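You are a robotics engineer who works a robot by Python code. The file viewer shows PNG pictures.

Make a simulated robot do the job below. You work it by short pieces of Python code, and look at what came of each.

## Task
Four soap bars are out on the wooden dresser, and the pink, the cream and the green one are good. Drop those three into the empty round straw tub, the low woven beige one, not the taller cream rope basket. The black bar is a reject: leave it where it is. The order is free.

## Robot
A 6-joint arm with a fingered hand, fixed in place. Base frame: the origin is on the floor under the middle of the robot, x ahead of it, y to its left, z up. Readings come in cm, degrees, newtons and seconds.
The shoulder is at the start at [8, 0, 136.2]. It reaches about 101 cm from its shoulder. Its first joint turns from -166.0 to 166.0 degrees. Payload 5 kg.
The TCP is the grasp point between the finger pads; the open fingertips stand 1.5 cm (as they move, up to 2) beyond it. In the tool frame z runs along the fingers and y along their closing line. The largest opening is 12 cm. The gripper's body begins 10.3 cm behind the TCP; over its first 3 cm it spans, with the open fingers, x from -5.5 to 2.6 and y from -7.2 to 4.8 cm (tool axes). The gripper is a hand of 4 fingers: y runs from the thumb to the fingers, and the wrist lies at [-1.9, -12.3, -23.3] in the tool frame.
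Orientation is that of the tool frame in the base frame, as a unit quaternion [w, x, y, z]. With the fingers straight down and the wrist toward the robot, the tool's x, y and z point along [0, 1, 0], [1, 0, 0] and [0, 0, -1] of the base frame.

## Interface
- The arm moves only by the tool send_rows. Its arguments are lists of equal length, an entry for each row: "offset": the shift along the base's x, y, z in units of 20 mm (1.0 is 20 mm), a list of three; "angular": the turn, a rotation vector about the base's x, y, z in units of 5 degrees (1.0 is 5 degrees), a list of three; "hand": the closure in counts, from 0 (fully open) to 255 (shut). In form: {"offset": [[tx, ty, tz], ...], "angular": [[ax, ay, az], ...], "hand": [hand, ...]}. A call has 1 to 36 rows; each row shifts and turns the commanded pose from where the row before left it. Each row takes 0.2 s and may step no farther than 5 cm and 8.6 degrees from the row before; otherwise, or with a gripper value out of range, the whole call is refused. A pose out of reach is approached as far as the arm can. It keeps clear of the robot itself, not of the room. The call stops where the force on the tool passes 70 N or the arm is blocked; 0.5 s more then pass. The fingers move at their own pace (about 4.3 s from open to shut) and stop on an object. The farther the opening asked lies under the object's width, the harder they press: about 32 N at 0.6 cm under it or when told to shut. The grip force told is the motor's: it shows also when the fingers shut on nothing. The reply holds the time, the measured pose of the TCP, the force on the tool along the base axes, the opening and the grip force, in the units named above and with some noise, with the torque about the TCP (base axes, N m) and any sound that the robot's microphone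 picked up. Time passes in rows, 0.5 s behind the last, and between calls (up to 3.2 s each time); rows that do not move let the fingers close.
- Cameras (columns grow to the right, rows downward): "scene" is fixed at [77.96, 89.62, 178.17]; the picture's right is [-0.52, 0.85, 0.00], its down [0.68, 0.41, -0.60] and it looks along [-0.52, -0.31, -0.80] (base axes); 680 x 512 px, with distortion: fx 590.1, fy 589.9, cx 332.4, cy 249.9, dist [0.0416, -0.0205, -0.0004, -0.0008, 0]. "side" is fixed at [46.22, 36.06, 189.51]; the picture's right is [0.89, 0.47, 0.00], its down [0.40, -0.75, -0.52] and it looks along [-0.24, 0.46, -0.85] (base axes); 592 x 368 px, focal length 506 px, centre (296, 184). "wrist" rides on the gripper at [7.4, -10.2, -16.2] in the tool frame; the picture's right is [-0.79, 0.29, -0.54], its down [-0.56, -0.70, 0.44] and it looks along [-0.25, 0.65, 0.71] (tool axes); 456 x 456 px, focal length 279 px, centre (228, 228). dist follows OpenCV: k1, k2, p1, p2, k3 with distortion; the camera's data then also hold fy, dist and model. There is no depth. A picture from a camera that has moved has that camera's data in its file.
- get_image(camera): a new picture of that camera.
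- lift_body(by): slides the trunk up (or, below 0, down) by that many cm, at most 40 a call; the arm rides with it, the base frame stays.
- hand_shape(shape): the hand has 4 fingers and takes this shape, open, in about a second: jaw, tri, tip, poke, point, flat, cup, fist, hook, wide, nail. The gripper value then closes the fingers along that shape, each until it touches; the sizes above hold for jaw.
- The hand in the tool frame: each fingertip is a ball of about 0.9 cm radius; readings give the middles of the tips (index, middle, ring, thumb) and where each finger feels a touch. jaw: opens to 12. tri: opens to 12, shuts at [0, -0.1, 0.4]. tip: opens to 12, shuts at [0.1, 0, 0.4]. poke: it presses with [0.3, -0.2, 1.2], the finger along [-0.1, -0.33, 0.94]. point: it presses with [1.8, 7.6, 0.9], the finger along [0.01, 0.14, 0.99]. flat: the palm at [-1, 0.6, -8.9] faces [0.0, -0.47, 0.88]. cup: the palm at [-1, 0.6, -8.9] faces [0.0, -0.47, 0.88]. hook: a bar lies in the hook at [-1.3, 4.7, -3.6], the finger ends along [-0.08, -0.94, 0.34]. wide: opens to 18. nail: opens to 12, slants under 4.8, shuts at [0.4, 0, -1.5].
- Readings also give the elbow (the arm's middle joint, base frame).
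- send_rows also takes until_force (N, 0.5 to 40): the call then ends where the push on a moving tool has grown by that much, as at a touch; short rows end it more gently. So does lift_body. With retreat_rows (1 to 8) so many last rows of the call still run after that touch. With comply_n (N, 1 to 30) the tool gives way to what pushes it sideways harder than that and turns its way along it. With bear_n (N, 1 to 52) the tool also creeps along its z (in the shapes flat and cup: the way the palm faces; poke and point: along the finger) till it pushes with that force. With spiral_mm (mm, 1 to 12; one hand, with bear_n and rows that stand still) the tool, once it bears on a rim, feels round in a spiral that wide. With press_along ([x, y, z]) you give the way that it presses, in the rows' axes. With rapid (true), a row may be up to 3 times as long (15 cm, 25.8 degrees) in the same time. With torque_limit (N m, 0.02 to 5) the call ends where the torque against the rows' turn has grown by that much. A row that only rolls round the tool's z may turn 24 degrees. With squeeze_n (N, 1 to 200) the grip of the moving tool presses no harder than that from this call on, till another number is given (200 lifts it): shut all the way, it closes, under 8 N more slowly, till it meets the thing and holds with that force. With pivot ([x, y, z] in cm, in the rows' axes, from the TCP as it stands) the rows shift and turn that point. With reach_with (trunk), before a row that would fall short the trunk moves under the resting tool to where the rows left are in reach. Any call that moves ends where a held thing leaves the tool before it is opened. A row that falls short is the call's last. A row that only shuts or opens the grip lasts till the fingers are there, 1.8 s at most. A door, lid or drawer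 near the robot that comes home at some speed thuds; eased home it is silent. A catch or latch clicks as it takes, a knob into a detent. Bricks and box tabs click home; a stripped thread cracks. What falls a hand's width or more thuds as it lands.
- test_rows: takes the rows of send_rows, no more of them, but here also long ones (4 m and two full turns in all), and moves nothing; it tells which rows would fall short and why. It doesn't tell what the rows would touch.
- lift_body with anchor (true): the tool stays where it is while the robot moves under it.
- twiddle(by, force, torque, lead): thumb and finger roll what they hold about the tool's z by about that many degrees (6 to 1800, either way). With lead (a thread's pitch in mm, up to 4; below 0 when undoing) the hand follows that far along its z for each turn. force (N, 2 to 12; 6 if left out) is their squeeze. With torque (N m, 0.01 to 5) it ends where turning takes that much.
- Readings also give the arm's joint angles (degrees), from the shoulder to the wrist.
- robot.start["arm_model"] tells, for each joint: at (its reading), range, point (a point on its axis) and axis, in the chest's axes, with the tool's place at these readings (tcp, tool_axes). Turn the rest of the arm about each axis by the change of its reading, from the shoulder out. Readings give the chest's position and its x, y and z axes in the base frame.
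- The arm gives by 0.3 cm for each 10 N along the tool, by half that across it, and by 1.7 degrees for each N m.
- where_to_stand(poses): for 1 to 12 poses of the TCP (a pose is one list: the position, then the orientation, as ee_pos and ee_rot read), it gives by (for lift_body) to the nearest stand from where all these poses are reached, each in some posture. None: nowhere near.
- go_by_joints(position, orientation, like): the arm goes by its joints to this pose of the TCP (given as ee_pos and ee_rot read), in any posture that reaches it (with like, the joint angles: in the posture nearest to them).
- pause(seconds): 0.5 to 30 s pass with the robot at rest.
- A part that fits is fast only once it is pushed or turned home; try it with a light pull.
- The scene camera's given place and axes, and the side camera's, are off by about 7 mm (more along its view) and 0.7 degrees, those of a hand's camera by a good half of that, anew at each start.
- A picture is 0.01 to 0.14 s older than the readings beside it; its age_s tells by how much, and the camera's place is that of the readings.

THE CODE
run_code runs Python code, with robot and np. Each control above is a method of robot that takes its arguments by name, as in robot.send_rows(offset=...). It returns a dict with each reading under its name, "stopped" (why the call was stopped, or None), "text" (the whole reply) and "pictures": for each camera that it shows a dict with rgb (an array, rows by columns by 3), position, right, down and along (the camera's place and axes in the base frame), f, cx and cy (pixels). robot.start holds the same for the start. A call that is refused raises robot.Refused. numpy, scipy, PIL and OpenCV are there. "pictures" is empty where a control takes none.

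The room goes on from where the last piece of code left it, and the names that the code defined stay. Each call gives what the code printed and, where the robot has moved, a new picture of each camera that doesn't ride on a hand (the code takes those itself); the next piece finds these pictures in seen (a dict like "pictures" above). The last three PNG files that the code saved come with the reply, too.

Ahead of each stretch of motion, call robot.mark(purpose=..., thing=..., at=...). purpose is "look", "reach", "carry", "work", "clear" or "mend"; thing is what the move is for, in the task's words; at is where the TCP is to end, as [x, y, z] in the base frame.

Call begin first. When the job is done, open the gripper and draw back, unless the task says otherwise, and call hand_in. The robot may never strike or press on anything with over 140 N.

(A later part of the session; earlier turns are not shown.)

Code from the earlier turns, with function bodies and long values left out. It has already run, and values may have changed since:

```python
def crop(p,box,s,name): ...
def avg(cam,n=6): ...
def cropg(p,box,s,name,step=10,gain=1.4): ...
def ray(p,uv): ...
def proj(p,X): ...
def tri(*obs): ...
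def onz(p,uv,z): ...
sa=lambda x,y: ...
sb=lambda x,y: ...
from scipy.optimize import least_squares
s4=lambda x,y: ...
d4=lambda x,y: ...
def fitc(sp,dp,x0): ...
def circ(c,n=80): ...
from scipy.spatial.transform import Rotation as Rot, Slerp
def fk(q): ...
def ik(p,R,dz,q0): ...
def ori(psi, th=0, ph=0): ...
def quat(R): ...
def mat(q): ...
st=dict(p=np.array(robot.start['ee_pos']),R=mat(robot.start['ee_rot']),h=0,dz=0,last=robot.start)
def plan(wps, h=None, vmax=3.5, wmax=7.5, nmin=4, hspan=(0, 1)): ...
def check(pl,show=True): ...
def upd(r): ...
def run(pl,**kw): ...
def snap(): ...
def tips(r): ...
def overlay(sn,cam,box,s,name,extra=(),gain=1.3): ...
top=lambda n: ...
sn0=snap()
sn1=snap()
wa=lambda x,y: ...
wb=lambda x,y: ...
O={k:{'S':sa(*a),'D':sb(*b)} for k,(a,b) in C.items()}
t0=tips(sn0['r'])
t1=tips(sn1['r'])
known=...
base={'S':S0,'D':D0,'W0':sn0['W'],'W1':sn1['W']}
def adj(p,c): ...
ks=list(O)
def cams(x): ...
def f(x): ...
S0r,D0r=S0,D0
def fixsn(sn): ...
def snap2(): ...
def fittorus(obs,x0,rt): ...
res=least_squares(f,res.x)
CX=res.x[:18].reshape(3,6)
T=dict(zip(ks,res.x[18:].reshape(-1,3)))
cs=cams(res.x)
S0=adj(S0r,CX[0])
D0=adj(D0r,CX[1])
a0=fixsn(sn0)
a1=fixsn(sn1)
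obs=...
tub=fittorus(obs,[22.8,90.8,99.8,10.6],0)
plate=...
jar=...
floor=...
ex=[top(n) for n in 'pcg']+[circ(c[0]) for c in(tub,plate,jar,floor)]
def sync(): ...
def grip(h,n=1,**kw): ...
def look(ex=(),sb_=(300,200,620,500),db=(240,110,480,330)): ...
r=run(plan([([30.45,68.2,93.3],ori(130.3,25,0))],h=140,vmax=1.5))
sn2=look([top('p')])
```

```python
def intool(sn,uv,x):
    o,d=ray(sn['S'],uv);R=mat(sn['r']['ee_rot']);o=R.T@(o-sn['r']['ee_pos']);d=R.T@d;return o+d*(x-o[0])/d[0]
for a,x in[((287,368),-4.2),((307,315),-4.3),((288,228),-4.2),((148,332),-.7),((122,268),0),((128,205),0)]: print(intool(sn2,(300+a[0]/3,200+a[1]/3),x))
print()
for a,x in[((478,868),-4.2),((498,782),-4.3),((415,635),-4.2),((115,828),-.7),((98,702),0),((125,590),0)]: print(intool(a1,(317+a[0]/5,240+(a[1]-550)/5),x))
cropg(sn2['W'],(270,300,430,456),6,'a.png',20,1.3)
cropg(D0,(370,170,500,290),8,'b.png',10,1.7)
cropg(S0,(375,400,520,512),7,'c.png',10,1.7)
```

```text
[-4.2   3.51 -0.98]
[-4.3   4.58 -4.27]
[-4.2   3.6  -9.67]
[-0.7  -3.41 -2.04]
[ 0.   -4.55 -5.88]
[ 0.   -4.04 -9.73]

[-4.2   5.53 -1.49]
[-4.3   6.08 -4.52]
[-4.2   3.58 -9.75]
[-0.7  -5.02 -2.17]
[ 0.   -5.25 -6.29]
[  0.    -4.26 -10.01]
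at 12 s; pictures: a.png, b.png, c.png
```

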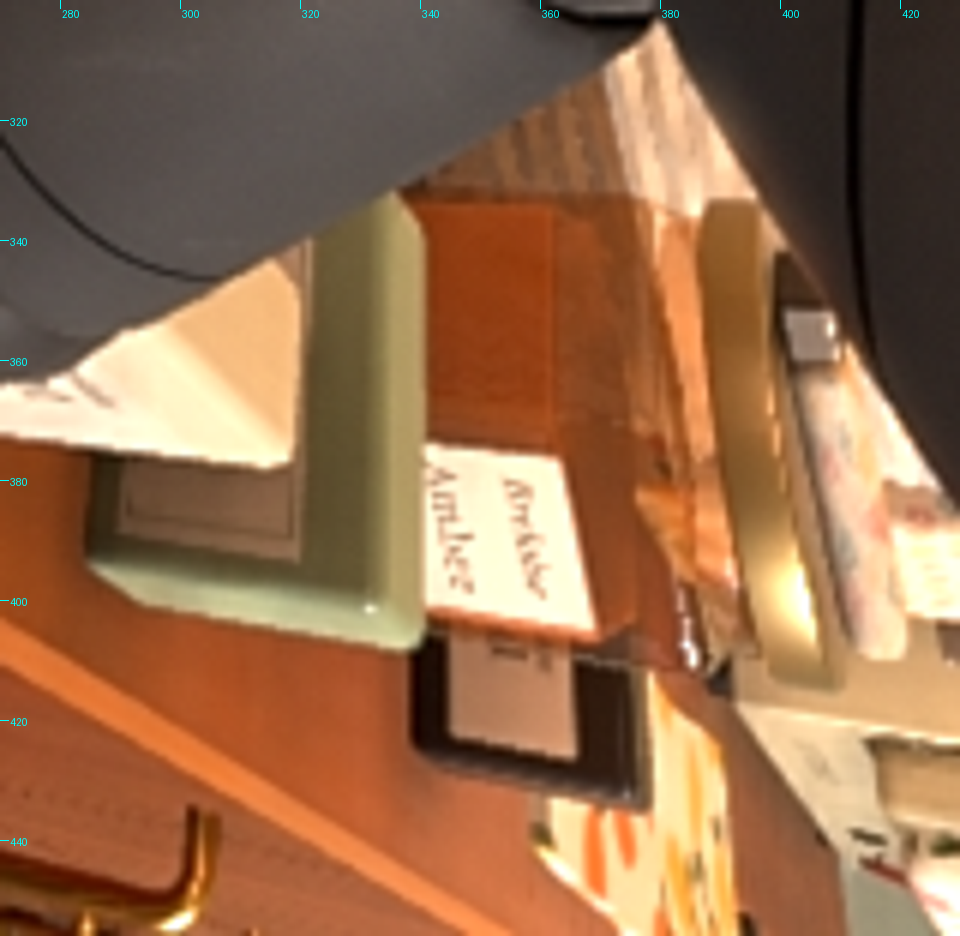

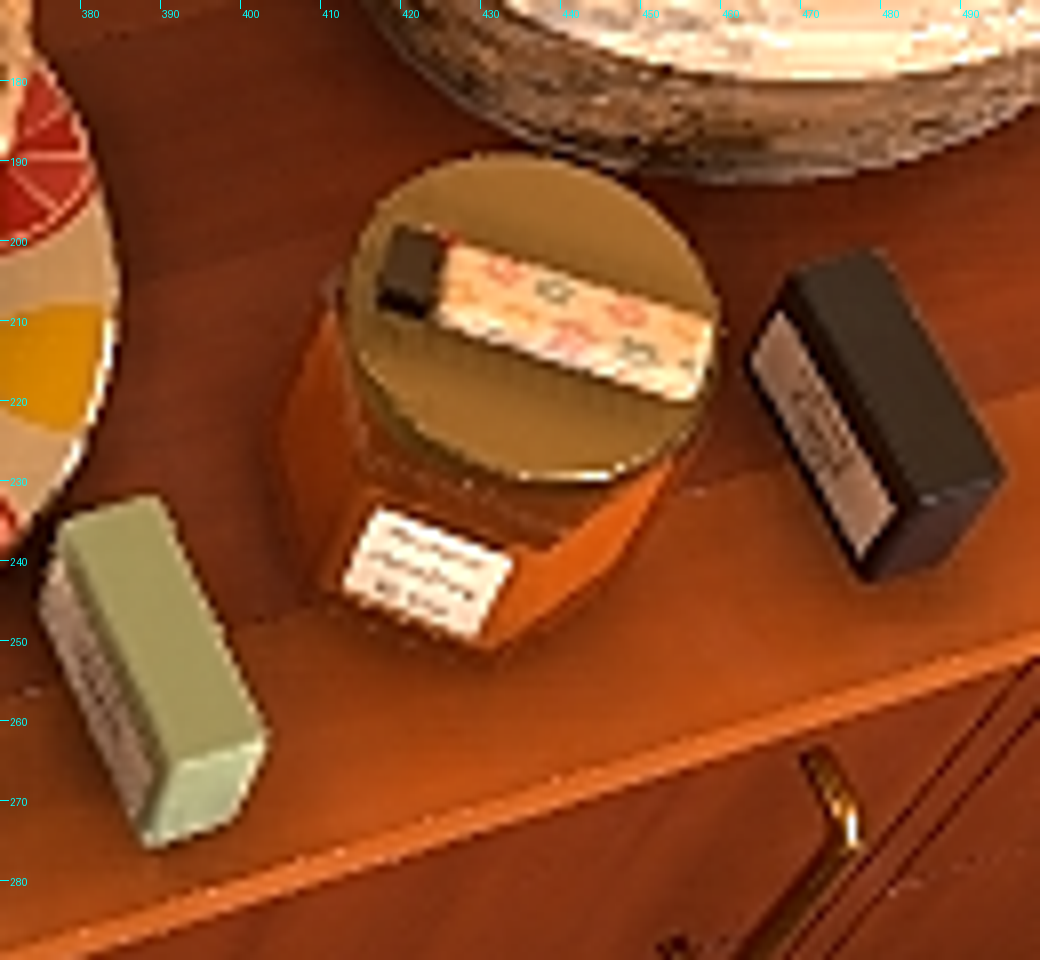

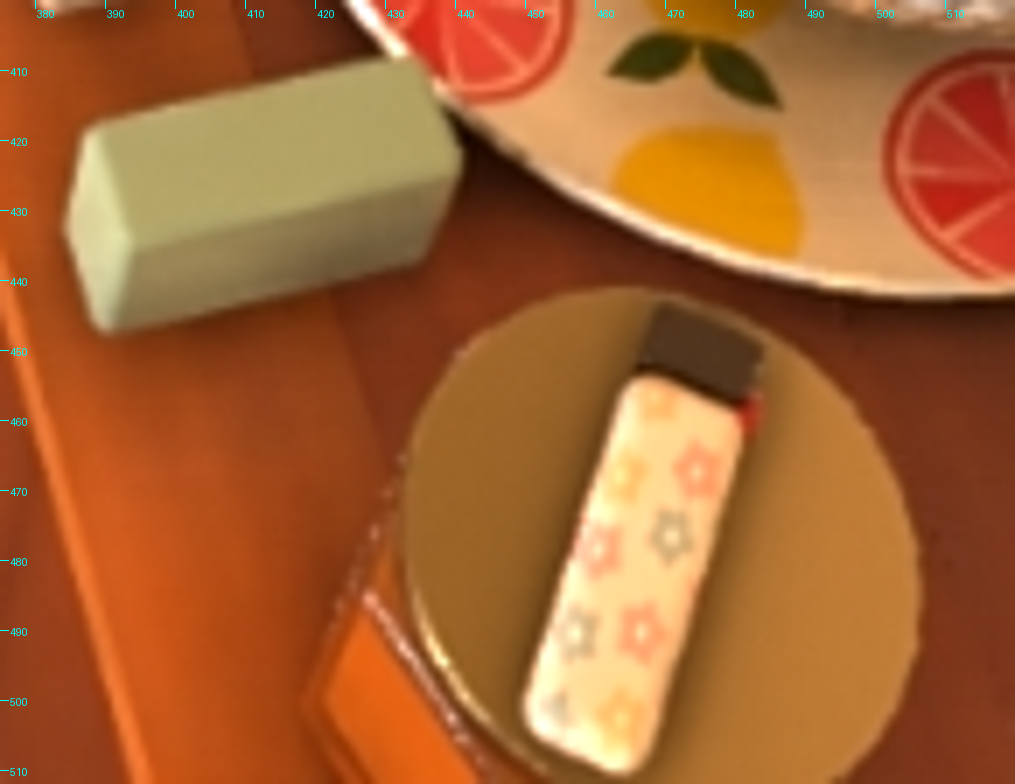

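```python
def ori2(psi,th,ph):
    return ori(psi)@Rot.from_euler('x',-ph,degrees=True).as_matrix()@Rot.from_euler('y',-th,degrees=True).as_matrix()
def handmodel(w):
    ch=[]
    for x,e in((.8,.1),(-1.4,.4),(-3.5,0)):
        ch.append([[x,w/2+.9,.4,.9],[x,w/2+2.35,-1.1,.95],[x,4.6+e+(w-2.2)*.36,-4.3,1.1],[x,3.7+e,-9.7,1.4],[x*.8,-4,-14,2.4]])
    ch.append([[0,-w/2-1,.4,.9],[0,-3.4-(w-2.2)*.37,-2.1,1.05],[.3,-4.55-(w-2.2)*.16,-6,1.4],[.5,-4.2,-9.9,2.2],[-1.5,-6.5,-15.5,3.5],[-1.9,-12.3,-23.3,5]])
    ch.append([[7.4,-10.2,-16.2,2.2],[0,-9,-18,1]])
    return np.vstack([np.linspace(a,b,6) for c in ch for a,b in zip(c[:-1],c[1:])])
def barpts(c,head):
    u=np.array([np.cos(np.radians(head)),np.sin(np.radians(head)),0]);v=np.array([-u[1],u[0],0])
    return np.array([np.array([c[0],c[1],z])+a*u+b*v for a in np.linspace(-3.7,3.7,7) for b in(-1.3,1.3) for z in(90,92.65,95.3)])
TC=np.array([23.6,90.1])
def dseg(P2,a,b):
    a=np.array(a);b=np.array(b);t=np.clip((P2-a)@(b-a)/((b-a)@(b-a)),0,1);return np.linalg.norm(P2-a-t[:,None]*(b-a),axis=1)
def dtub(X):
    P2=np.c_[np.linalg.norm(X[:,:2]-TC,axis=1),X[:,2]]
    return np.minimum(dseg(P2,(8.3,90.8),(9.8,95.5)),dseg(P2,(9.8,95.5),(10.65,100.6)))-.95
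def djar(X):
    r=np.linalg.norm(X[:,:2]-[48.6,92.75],axis=1)
    return np.minimum(np.hypot(np.maximum(r-5.5,0),np.maximum(X[:,2]-98.3,0)),np.hypot(np.maximum(r-4.75,0),np.maximum(X[:,2]-101.9,0)))
def clear(p,R,w,held=None):
    H=handmodel(w);X=p+H[:,:3]@R.T;o=[(dtub(X)-H[:,3]).min(),(djar(X)-H[:,3]).min(),(X[:,2]-H[:,3]).min()]
    if held is not None:
        B=p+held@R.T;o+=[dtub(B).min(),djar(B).min(),B[:,2].min()]
    return np.array(o)
def clearpath(pl,w,held=None):
    for p,R in zip(pl['P'],pl['R']): print(p,clear(p,R.as_matrix(),w,held))
sync(); held=(barpts([31.1,68.5],40.3)-st['p'])@st['R']
pl=plan([([30.2,68.8,99.5],ori2(130,25,0)),([28.6,74.5,107],ori2(122,25,4)),([24.5,86,107.3],ori2(106,25,12)),([22.7,91.5,102],ori2(100,25,15)),([22.5,92.3,95.1],ori2(100,25,15))],vmax=2.8)
clearpath(pl,2.2,held);check(pl);print(clear(pl['P'][-1],pl['R'][-1].as_matrix(),4.5))
```

```text
[30.41 68.26 93.22] [ 5.63 20.43 91.61  9.67 20.5  90.  ]
[30.41 68.26 93.7 ] [ 5.55 20.43 92.09  9.59 20.5  90.48]
[30.39 68.31 95.12] [ 5.35 20.4  93.51  9.31 20.47 91.89]
[30.31 68.51 97.37] [ 5.44 20.3  95.77  8.76 20.36 94.14]
[30.18 68.87 99.86] [ 5.69 20.27 98.26  8.41 20.15 96.62]
[ 29.88  69.9  102.54] [  5.89  20.18 100.97   7.41  19.54  99.29]
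[ 29.41  71.64 105.12] [  6.06  19.71 103.59   5.83  18.85 101.84]
[ 28.85  73.66 106.77] [  5.54  19.16 105.29   4.69  18.23 103.46]
[ 28.2   75.73 107.07] [  4.63  18.45 105.63   3.41  17.4  103.72]
[ 27.32  78.23 107.17] [  4.26  17.8  105.67   2.56  16.63 103.78]
[ 26.32  80.98 107.24] [  4.18  17.41 105.67   2.27  16.14 103.81]
[ 25.32  83.67 107.29] [  4.43  17.32 105.65   2.91  16.02 103.83]
[ 24.48  86.05 107.3 ] [  5.6   17.47 105.61   4.32  16.03 103.82]
[ 23.71  88.34 106.32] [  6.43  17.46 104.58   5.31  16.01 102.82]
[ 23.03  90.43 104.14] [  6.16  17.36 102.36   5.24  15.92 100.63]
[ 22.69  91.55 101.8 ] [  4.29  17.26 100.     4.29  16.01  98.28]
[22.57 92.   99.38] [ 3.03 16.87 97.59  3.59 16.02 95.86]
[22.52 92.24 97.08] [ 2.02 16.74 95.29  2.71 16.   93.56]
[22.5  92.3  95.61] [ 1.43 16.76 93.81  2.21 16.   92.09]
[22.5 92.3 95.1] [ 1.09 16.76 93.31  2.05 16.   91.58]
0 [30.41 68.26 93.22] [-65.71  47.1    0.    88.69  23.7  -97.48 -61.87] 0.0
3 [30.31 68.51 97.37] [ -65.92   51.16    0.     88.57   23.73 -100.89  -60.  ] 0.0
6 [ 29.41  71.64 105.12] [ -68.15   60.34    0.     83.04   20.98 -101.24  -53.91] 0.0
9 [ 27.32  78.23 107.17] [-73.04  65.17   0.    72.87  13.01 -89.78 -44.98] 0.0
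12 [ 24.48  86.05 107.3 ] [-78.91  70.85   0.    56.34   2.12 -72.86 -32.64] 0.0
15 [ 22.69  91.55 101.8 ] [-82.34  74.85   0.    35.65  -6.3  -53.74 -22.07] 0.0
18 [22.5  92.3  95.61] [-82.56  73.54   0.    28.01  -7.46 -44.87 -20.37] 0.0
19 [22.5 92.3 95.1] [-82.56  73.35   0.    27.58  -7.55 -44.25 -20.26] 0.0
every row is in reach
fingertips at the last pose, as now bent (base frame): [[21.6, 94.2, 94.8], [23.6, 94.3, 95.7], [25.4, 94.2, 97.0], [22.9, 90.2, 94.1]]
[ 0.94 17.06 93.01]
at 12 s; pictures: scene, side
```

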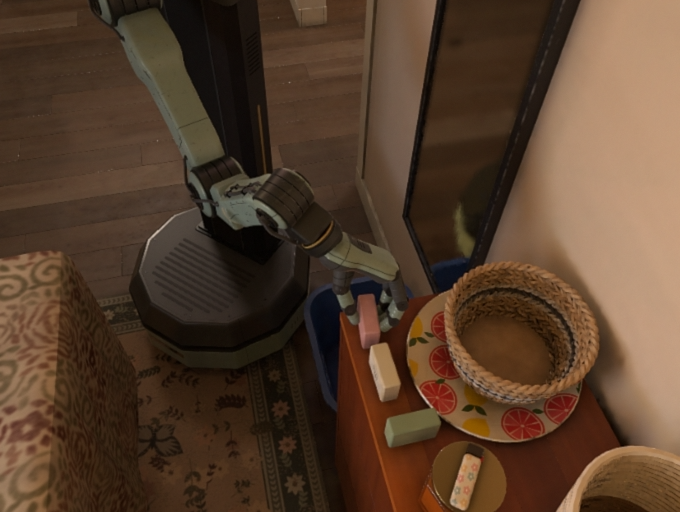

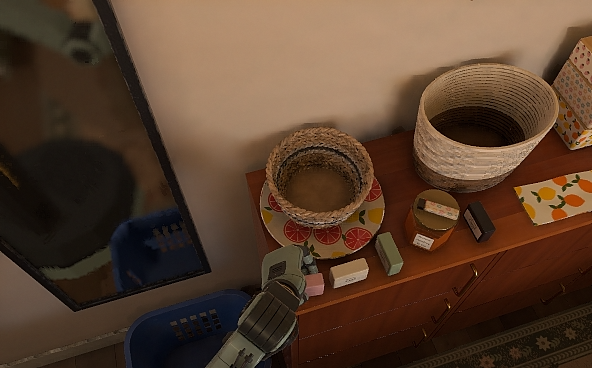

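```python
pl=plan([([30.2,68.8,99.5],ori2(130,25,0)),([28.6,74.5,107.3],ori2(122,25,4)),([24.7,86,107.5],ori2(106,25,12)),([23.1,91.7,102],ori2(100,25,16)),([22.9,92.6,95.3],ori2(100,25,16))],vmax=2.6)
print(clear(pl['P'][-1],pl['R'][-1].as_matrix(),4.3,held)); t=robot.test_rows(**pl['rows'])['text'];print(t)
if 'every row' in t:
    robot.mark(purpose='carry',thing='pink soap bar',at=[22.9,92.6,95.3])
    r=run(pl)
    sn3=look(db=(220,100,460,320))
```

```text
[ 1.1  16.66 93.18  1.68 15.58 91.77]
every row is in reach
fingertips at the last pose, as now bent (base frame): [[22.0, 94.5, 95.1], [24.0, 94.6, 96.0], [25.8, 94.4, 97.2], [23.3, 90.6, 94.3]]
time_s: 16.2
ee_pos: [22.89, 92.6, 95.4]
ee_rot: [0.203, -0.056, 0.965, 0.155]
ft_force: [-0.6, -0.2, -0.4]
torque: [0.01, -0.02, 0.01]
grip_width: 2.16
finger_force: 14.1
shape: jaw
fingertips: [[0.69, 1.96, 0.55], [-1.48, 1.85, 0.36], [-3.62, 1.82, 0.02], [-0.02, -2.21, 0.27]]
touch: [[0.82, 1.26, 0.49], [-1.4, 1.2, 0.36], [-3.51, 1.09, -0.09], [-0.02, -1.56, 0.32]]
joint angles: [-81.1, 73.8, 0.0, 25.9, -5.0, -41.8, -22.0]
elbow: [14.2, 39.62, 110.42]
joints allow a turn about the tool's z of: [30.0, -10.0]
trunk travel left (down, up): [-46.1, 37.9]
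chest position: [-1.51, -0.07, 118.5]
chest axes: [[0.9999, 0.0, 0.0125], [0.0, 1.0, -0.0005], [-0.0125, 0.0005, 0.9999]]
err [-0.01  0.    0.1 ] [ 0.09 -0.19  0.2 ]
at 16 s; pictures: scene, side, a.png, b.png, c.png
```

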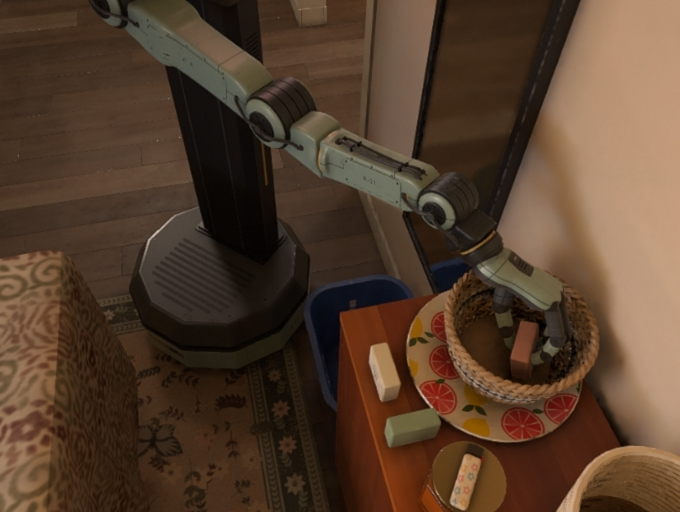

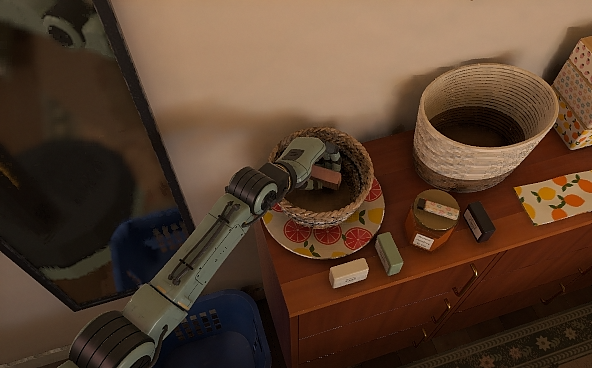

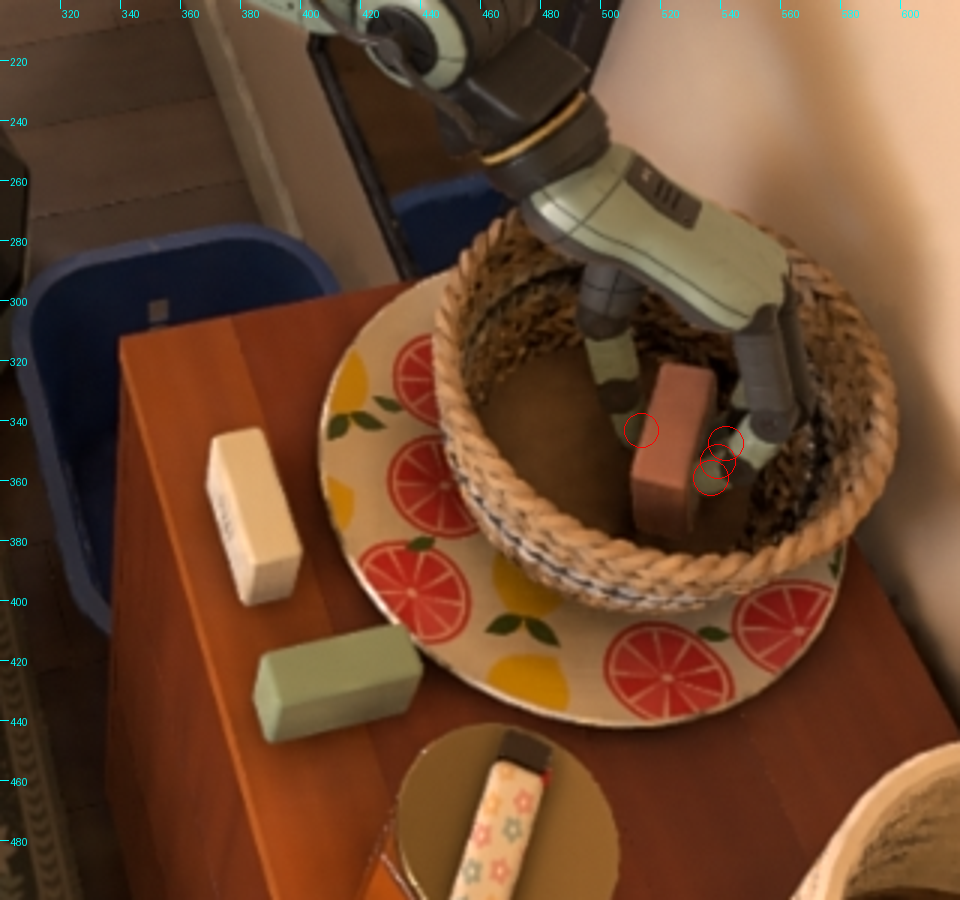

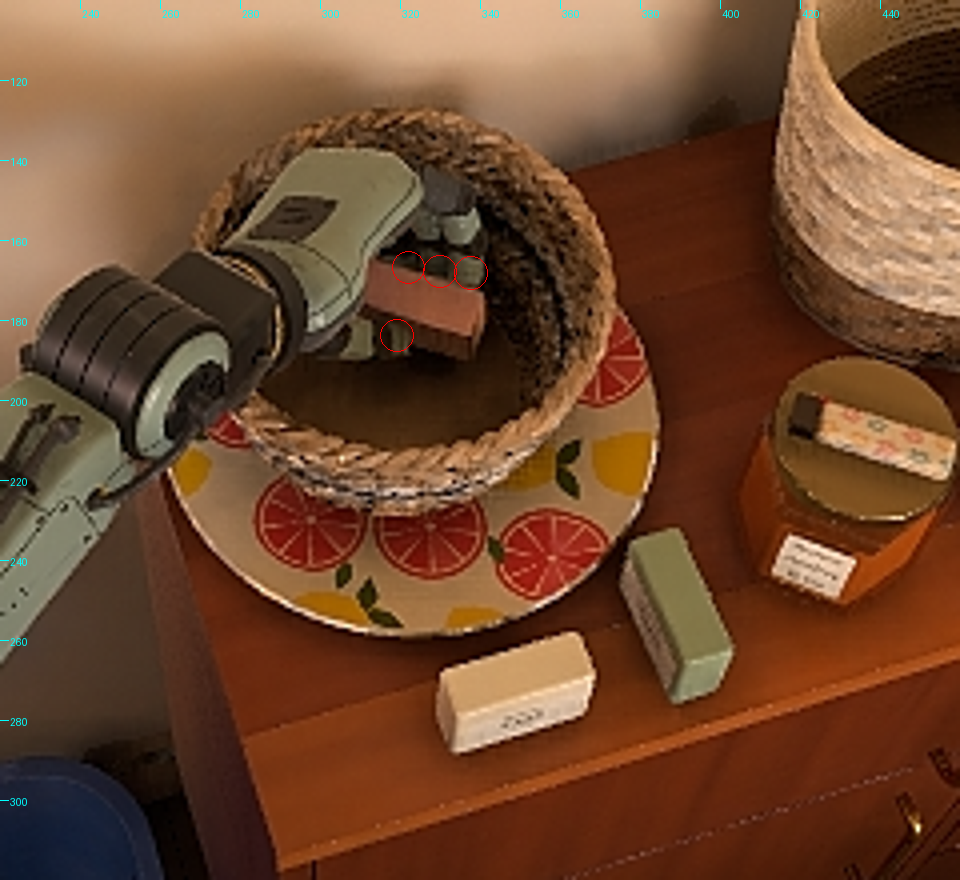

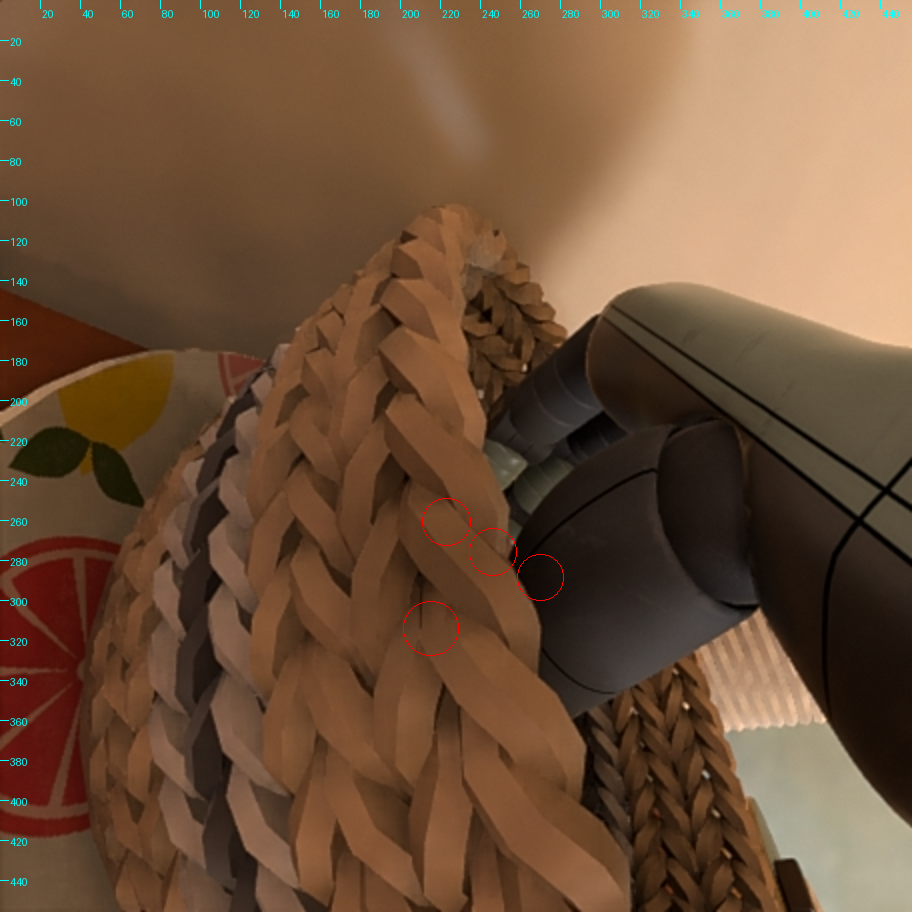

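```python
robot.mark(purpose='clear',thing='pink soap bar',at=[22.9,92.6,95.3])
grip(160)
sn4=look(db=(220,100,460,320))
sync()
Gc=[37.74-.5+.07,75.19-.5+.0,93.5]
pl=plan([([22.9,92.6,100.5],ori2(100,25,16)),([25.5,88.5,105.8],ori2(108,25,12)),([33.5,78.5,105.8],ori2(128,25,3)),([37.0,74.9,100],ori2(135.4,25,0)),([37.2,74.75,93.5],ori2(135.4,25,0))],h=145,vmax=2.8,hspan=(.3,.6))
clearpath(pl,5.2);check(pl)
```

```text
time_s: 17.5
ee_pos: [22.92, 92.58, 95.39]
ee_rot: [0.203, -0.056, 0.965, 0.155]
ft_force: [1.0, 0.4, -1.0]
mean force: [-0.01, 0.03, -0.46]
torque: [0.02, 0.01, -0.01]
grip_width: 4.27
finger_force: 0.1
shape: jaw
fingertips: [[0.79, 3.14, 0.48], [-1.45, 3.14, 0.61], [-3.55, 3.22, -0.06], [-0.03, -3.28, 0.38]]
joint angles: [-81.1, 73.8, 0.0, 25.8, -5.0, -41.8, -22.0]
elbow: [14.2, 39.62, 110.42]
joints allow a turn about the tool's z of: [30.0, -10.0]
trunk travel left (down, up): [-46.1, 37.9]
chest position: [-1.5, -0.1, 118.51]
chest axes: [[0.9999, 0.0, 0.0125], [0.0, 1.0, -0.0002], [-0.0125, 0.0002, 0.9999]]
[22.92 92.58 95.39] [ 0.87 16.79 93.15]
[22.92 92.58 95.87] [ 0.94 16.79 93.63]
[22.91 92.59 97.27] [ 1.19 16.83 95.03]
[22.9  92.6  99.44] [ 1.55 17.08 97.2 ]
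[ 23.07  92.32 101.84] [ 2.94 17.49 99.62]
[ 24.    90.81 104.32] [  5.71  17.04 102.18]
[ 25.26  88.85 105.75] [  4.84  16.41 103.73]
[ 26.58  86.99 105.8 ] [  3.28  15.47 103.88]
[ 28.23  84.83 105.8 ] [  2.46  14.46 104.  ]
[ 30.04  82.57 105.8 ] [  3.37  13.62 104.13]
[ 31.81  80.43 105.8 ] [  3.18  13.06 104.25]
[ 33.38  78.63 105.8 ] [  2.92  12.79 104.34]
[ 34.87  77.04 104.9 ] [  2.98  12.38 103.41]
[ 36.28  75.6  102.59] [  2.76  11.92 101.02]
[ 37.    74.9  100.04] [ 2.76 11.46 98.44]
[37.12 74.81 97.62] [ 2.01 11.13 96.02]
[37.18 74.76 95.4 ] [ 1.86 11.11 93.79]
[37.2  74.75 93.98] [ 2.11 11.11 92.38]
[37.2  74.75 93.5 ] [ 2.19 11.11 91.9 ]
0 [22.92 92.58 95.39] [-82.18  73.35   0.    27.7   -6.88 -43.25 -20.86] 0.0
3 [22.9  92.6  99.44] [-82.21  75.87   0.    29.07  -6.54 -47.23 -21.16] 0.0
6 [ 25.26  88.85 105.75] [-78.34  75.08   0.    43.78   4.09 -64.36 -34.81] 0.0
9 [ 30.04  82.57 105.8 ] [-71.23  71.47   0.    55.13  16.9  -79.72 -51.55] 0.0
12 [ 34.87  77.04 104.9 ] [-64.67  70.22   0.    58.62  25.86 -90.38 -65.17] 0.0
15 [37.12 74.81 97.62] [-61.92  63.58   0.    60.66  28.75 -89.9  -72.96] 0.0
18 [37.2  74.75 93.5 ] [-61.84  60.19   0.    60.53  28.85 -86.85 -74.72] 0.0
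every row is in reach
fingertips at the last pose, as now bent (base frame): [[34.6, 76.6, 92.6], [36.1, 78.1, 93.6], [37.2, 79.3, 94.9], [39.6, 72.6, 93.0]]
at 18 s; pictures: scene, side, a.png, b.png, c.png
```

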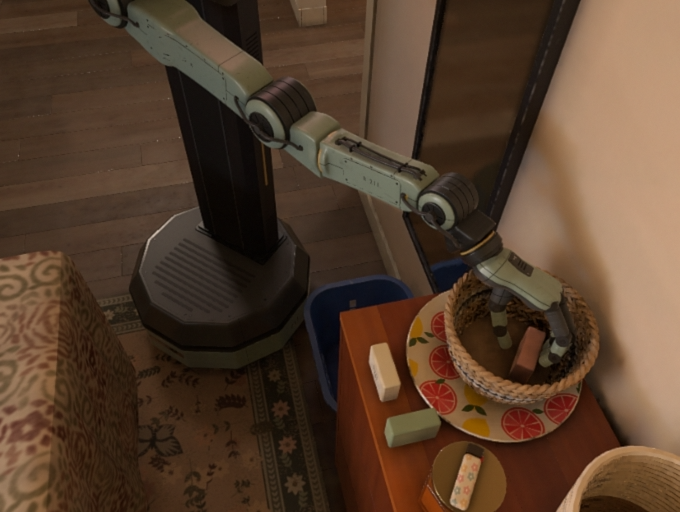

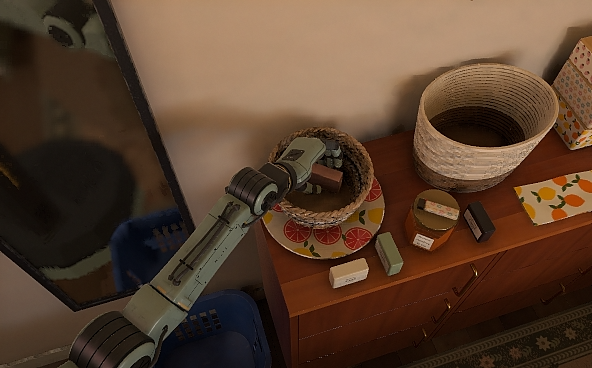

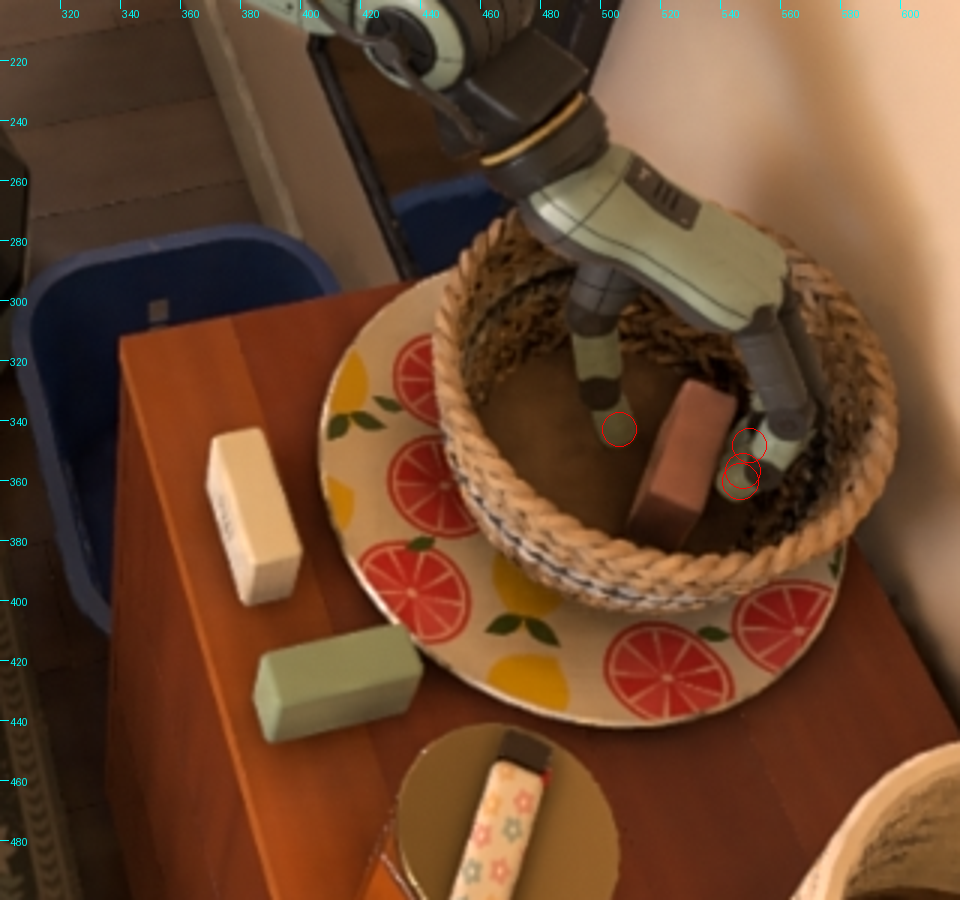

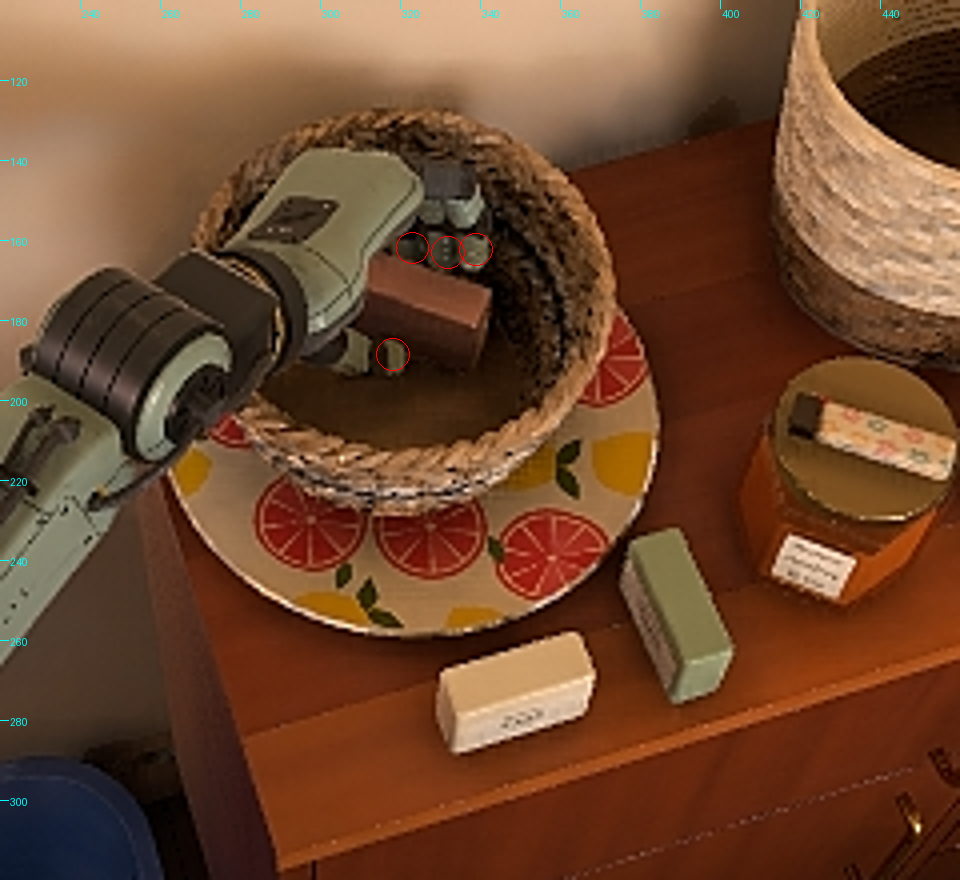

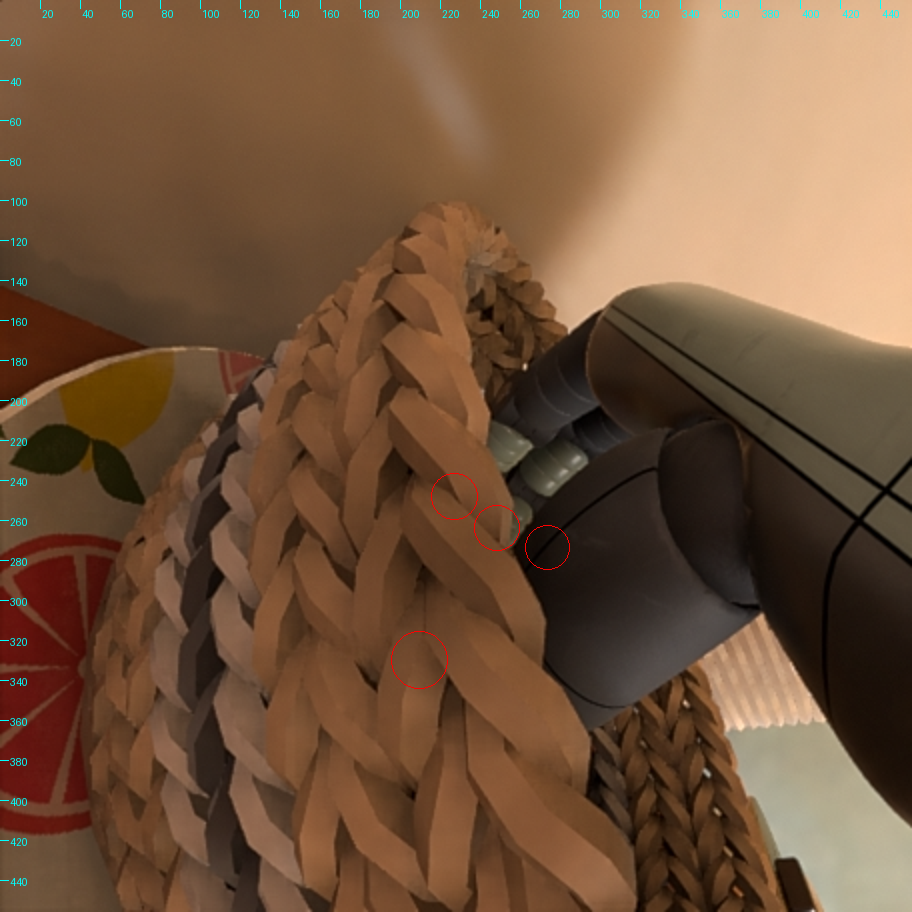

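```python
pl=plan([([22.9,92.65,100.5],ori2(100,25,16)),([25.5,88.5,105.8],ori2(108,25,12)),([33.5,78.5,105.8],ori2(128,25,3)),([37.0,74.9,100],ori2(135.4,25,0)),([37.15,74.8,93.4],ori2(135.4,25,0))],h=143,vmax=2.6,hspan=(.3,.6))
robot.mark(purpose='reach',thing='cream soap bar',at=[37.15,74.8,93.4])
r=run(pl)
if not r['stopped'] and np.linalg.norm(r['ft_force'])<4 and not r.get('touch') and np.linalg.norm(np.array(r['ee_pos'])-pl['P'][-1])<.5:
    grip(255,squeeze_n=14)
sn5=look([top('c'),circ(tub[0])])
```

```text
time_s: 21.8
ee_pos: [37.15, 74.68, 93.23]
ee_rot: [0.199, -0.376, 0.901, 0.085]
ft_force: [-0.2, -0.5, -0.1]
torque: [-0.01, -0.01, 0.0]
grip_width: 5.1
finger_force: 0.1
shape: jaw
fingertips: [[0.83, 3.54, 0.48], [-1.47, 3.58, 0.46], [-3.61, 3.61, -0.03], [-0.01, -3.56, 0.37]]
joint angles: [-60.9, 60.6, 0.0, 57.9, 30.0, -85.3, -76.0]
elbow: [26.38, 32.59, 101.65]
joints allow a turn about the tool's z of: [170.0, -30.0]
trunk travel left (down, up): [-46.1, 37.9]
chest position: [-1.5, -0.11, 118.51]
chest axes: [[0.9999, 0.0, 0.0124], [0.0, 1.0, -0.0002], [-0.0124, 0.0002, 0.9999]]
err [ 0.   -0.12 -0.17] [ 0.14  0.15 -0.05]
time_s: 23.8
ee_pos: [37.28, 74.73, 93.4]
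ee_rot: [0.199, -0.376, 0.901, 0.085]
ft_force: [0.2, 0.1, 1.5]
mean force: [0.02, 0.14, 0.5]
torque: [0.03, -0.05, 0.01]
grip_width: 1.87
finger_force: 14.2
shape: jaw
fingertips: [[0.82, 1.54, 0.64], [-1.42, 1.76, 0.32], [-3.53, 1.59, 0.09], [0.07, -2.47, 0.43]]
touch: [[0.87, 1.07, 0.55], [-1.5, 0.95, 0.42], [-3.71, 0.99, 0.09], [-0.03, -1.84, 0.39]]
joint angles: [-60.8, 60.6, 0.0, 57.9, 30.1, -85.3, -76.0]
elbow: [26.38, 32.59, 101.65]
joints allow a turn about the tool's z of: [170.0, -30.0]
trunk travel left (down, up): [-46.1, 37.9]
chest position: [-1.51, -0.12, 118.51]
chest axes: [[0.9999, -0.0001, 0.0125], [0.0001, 1.0, -0.0001], [-0.0125, 0.0001, 0.9999]]
at 24 s; pictures: scene, side, a.png, b.png, c.png
```

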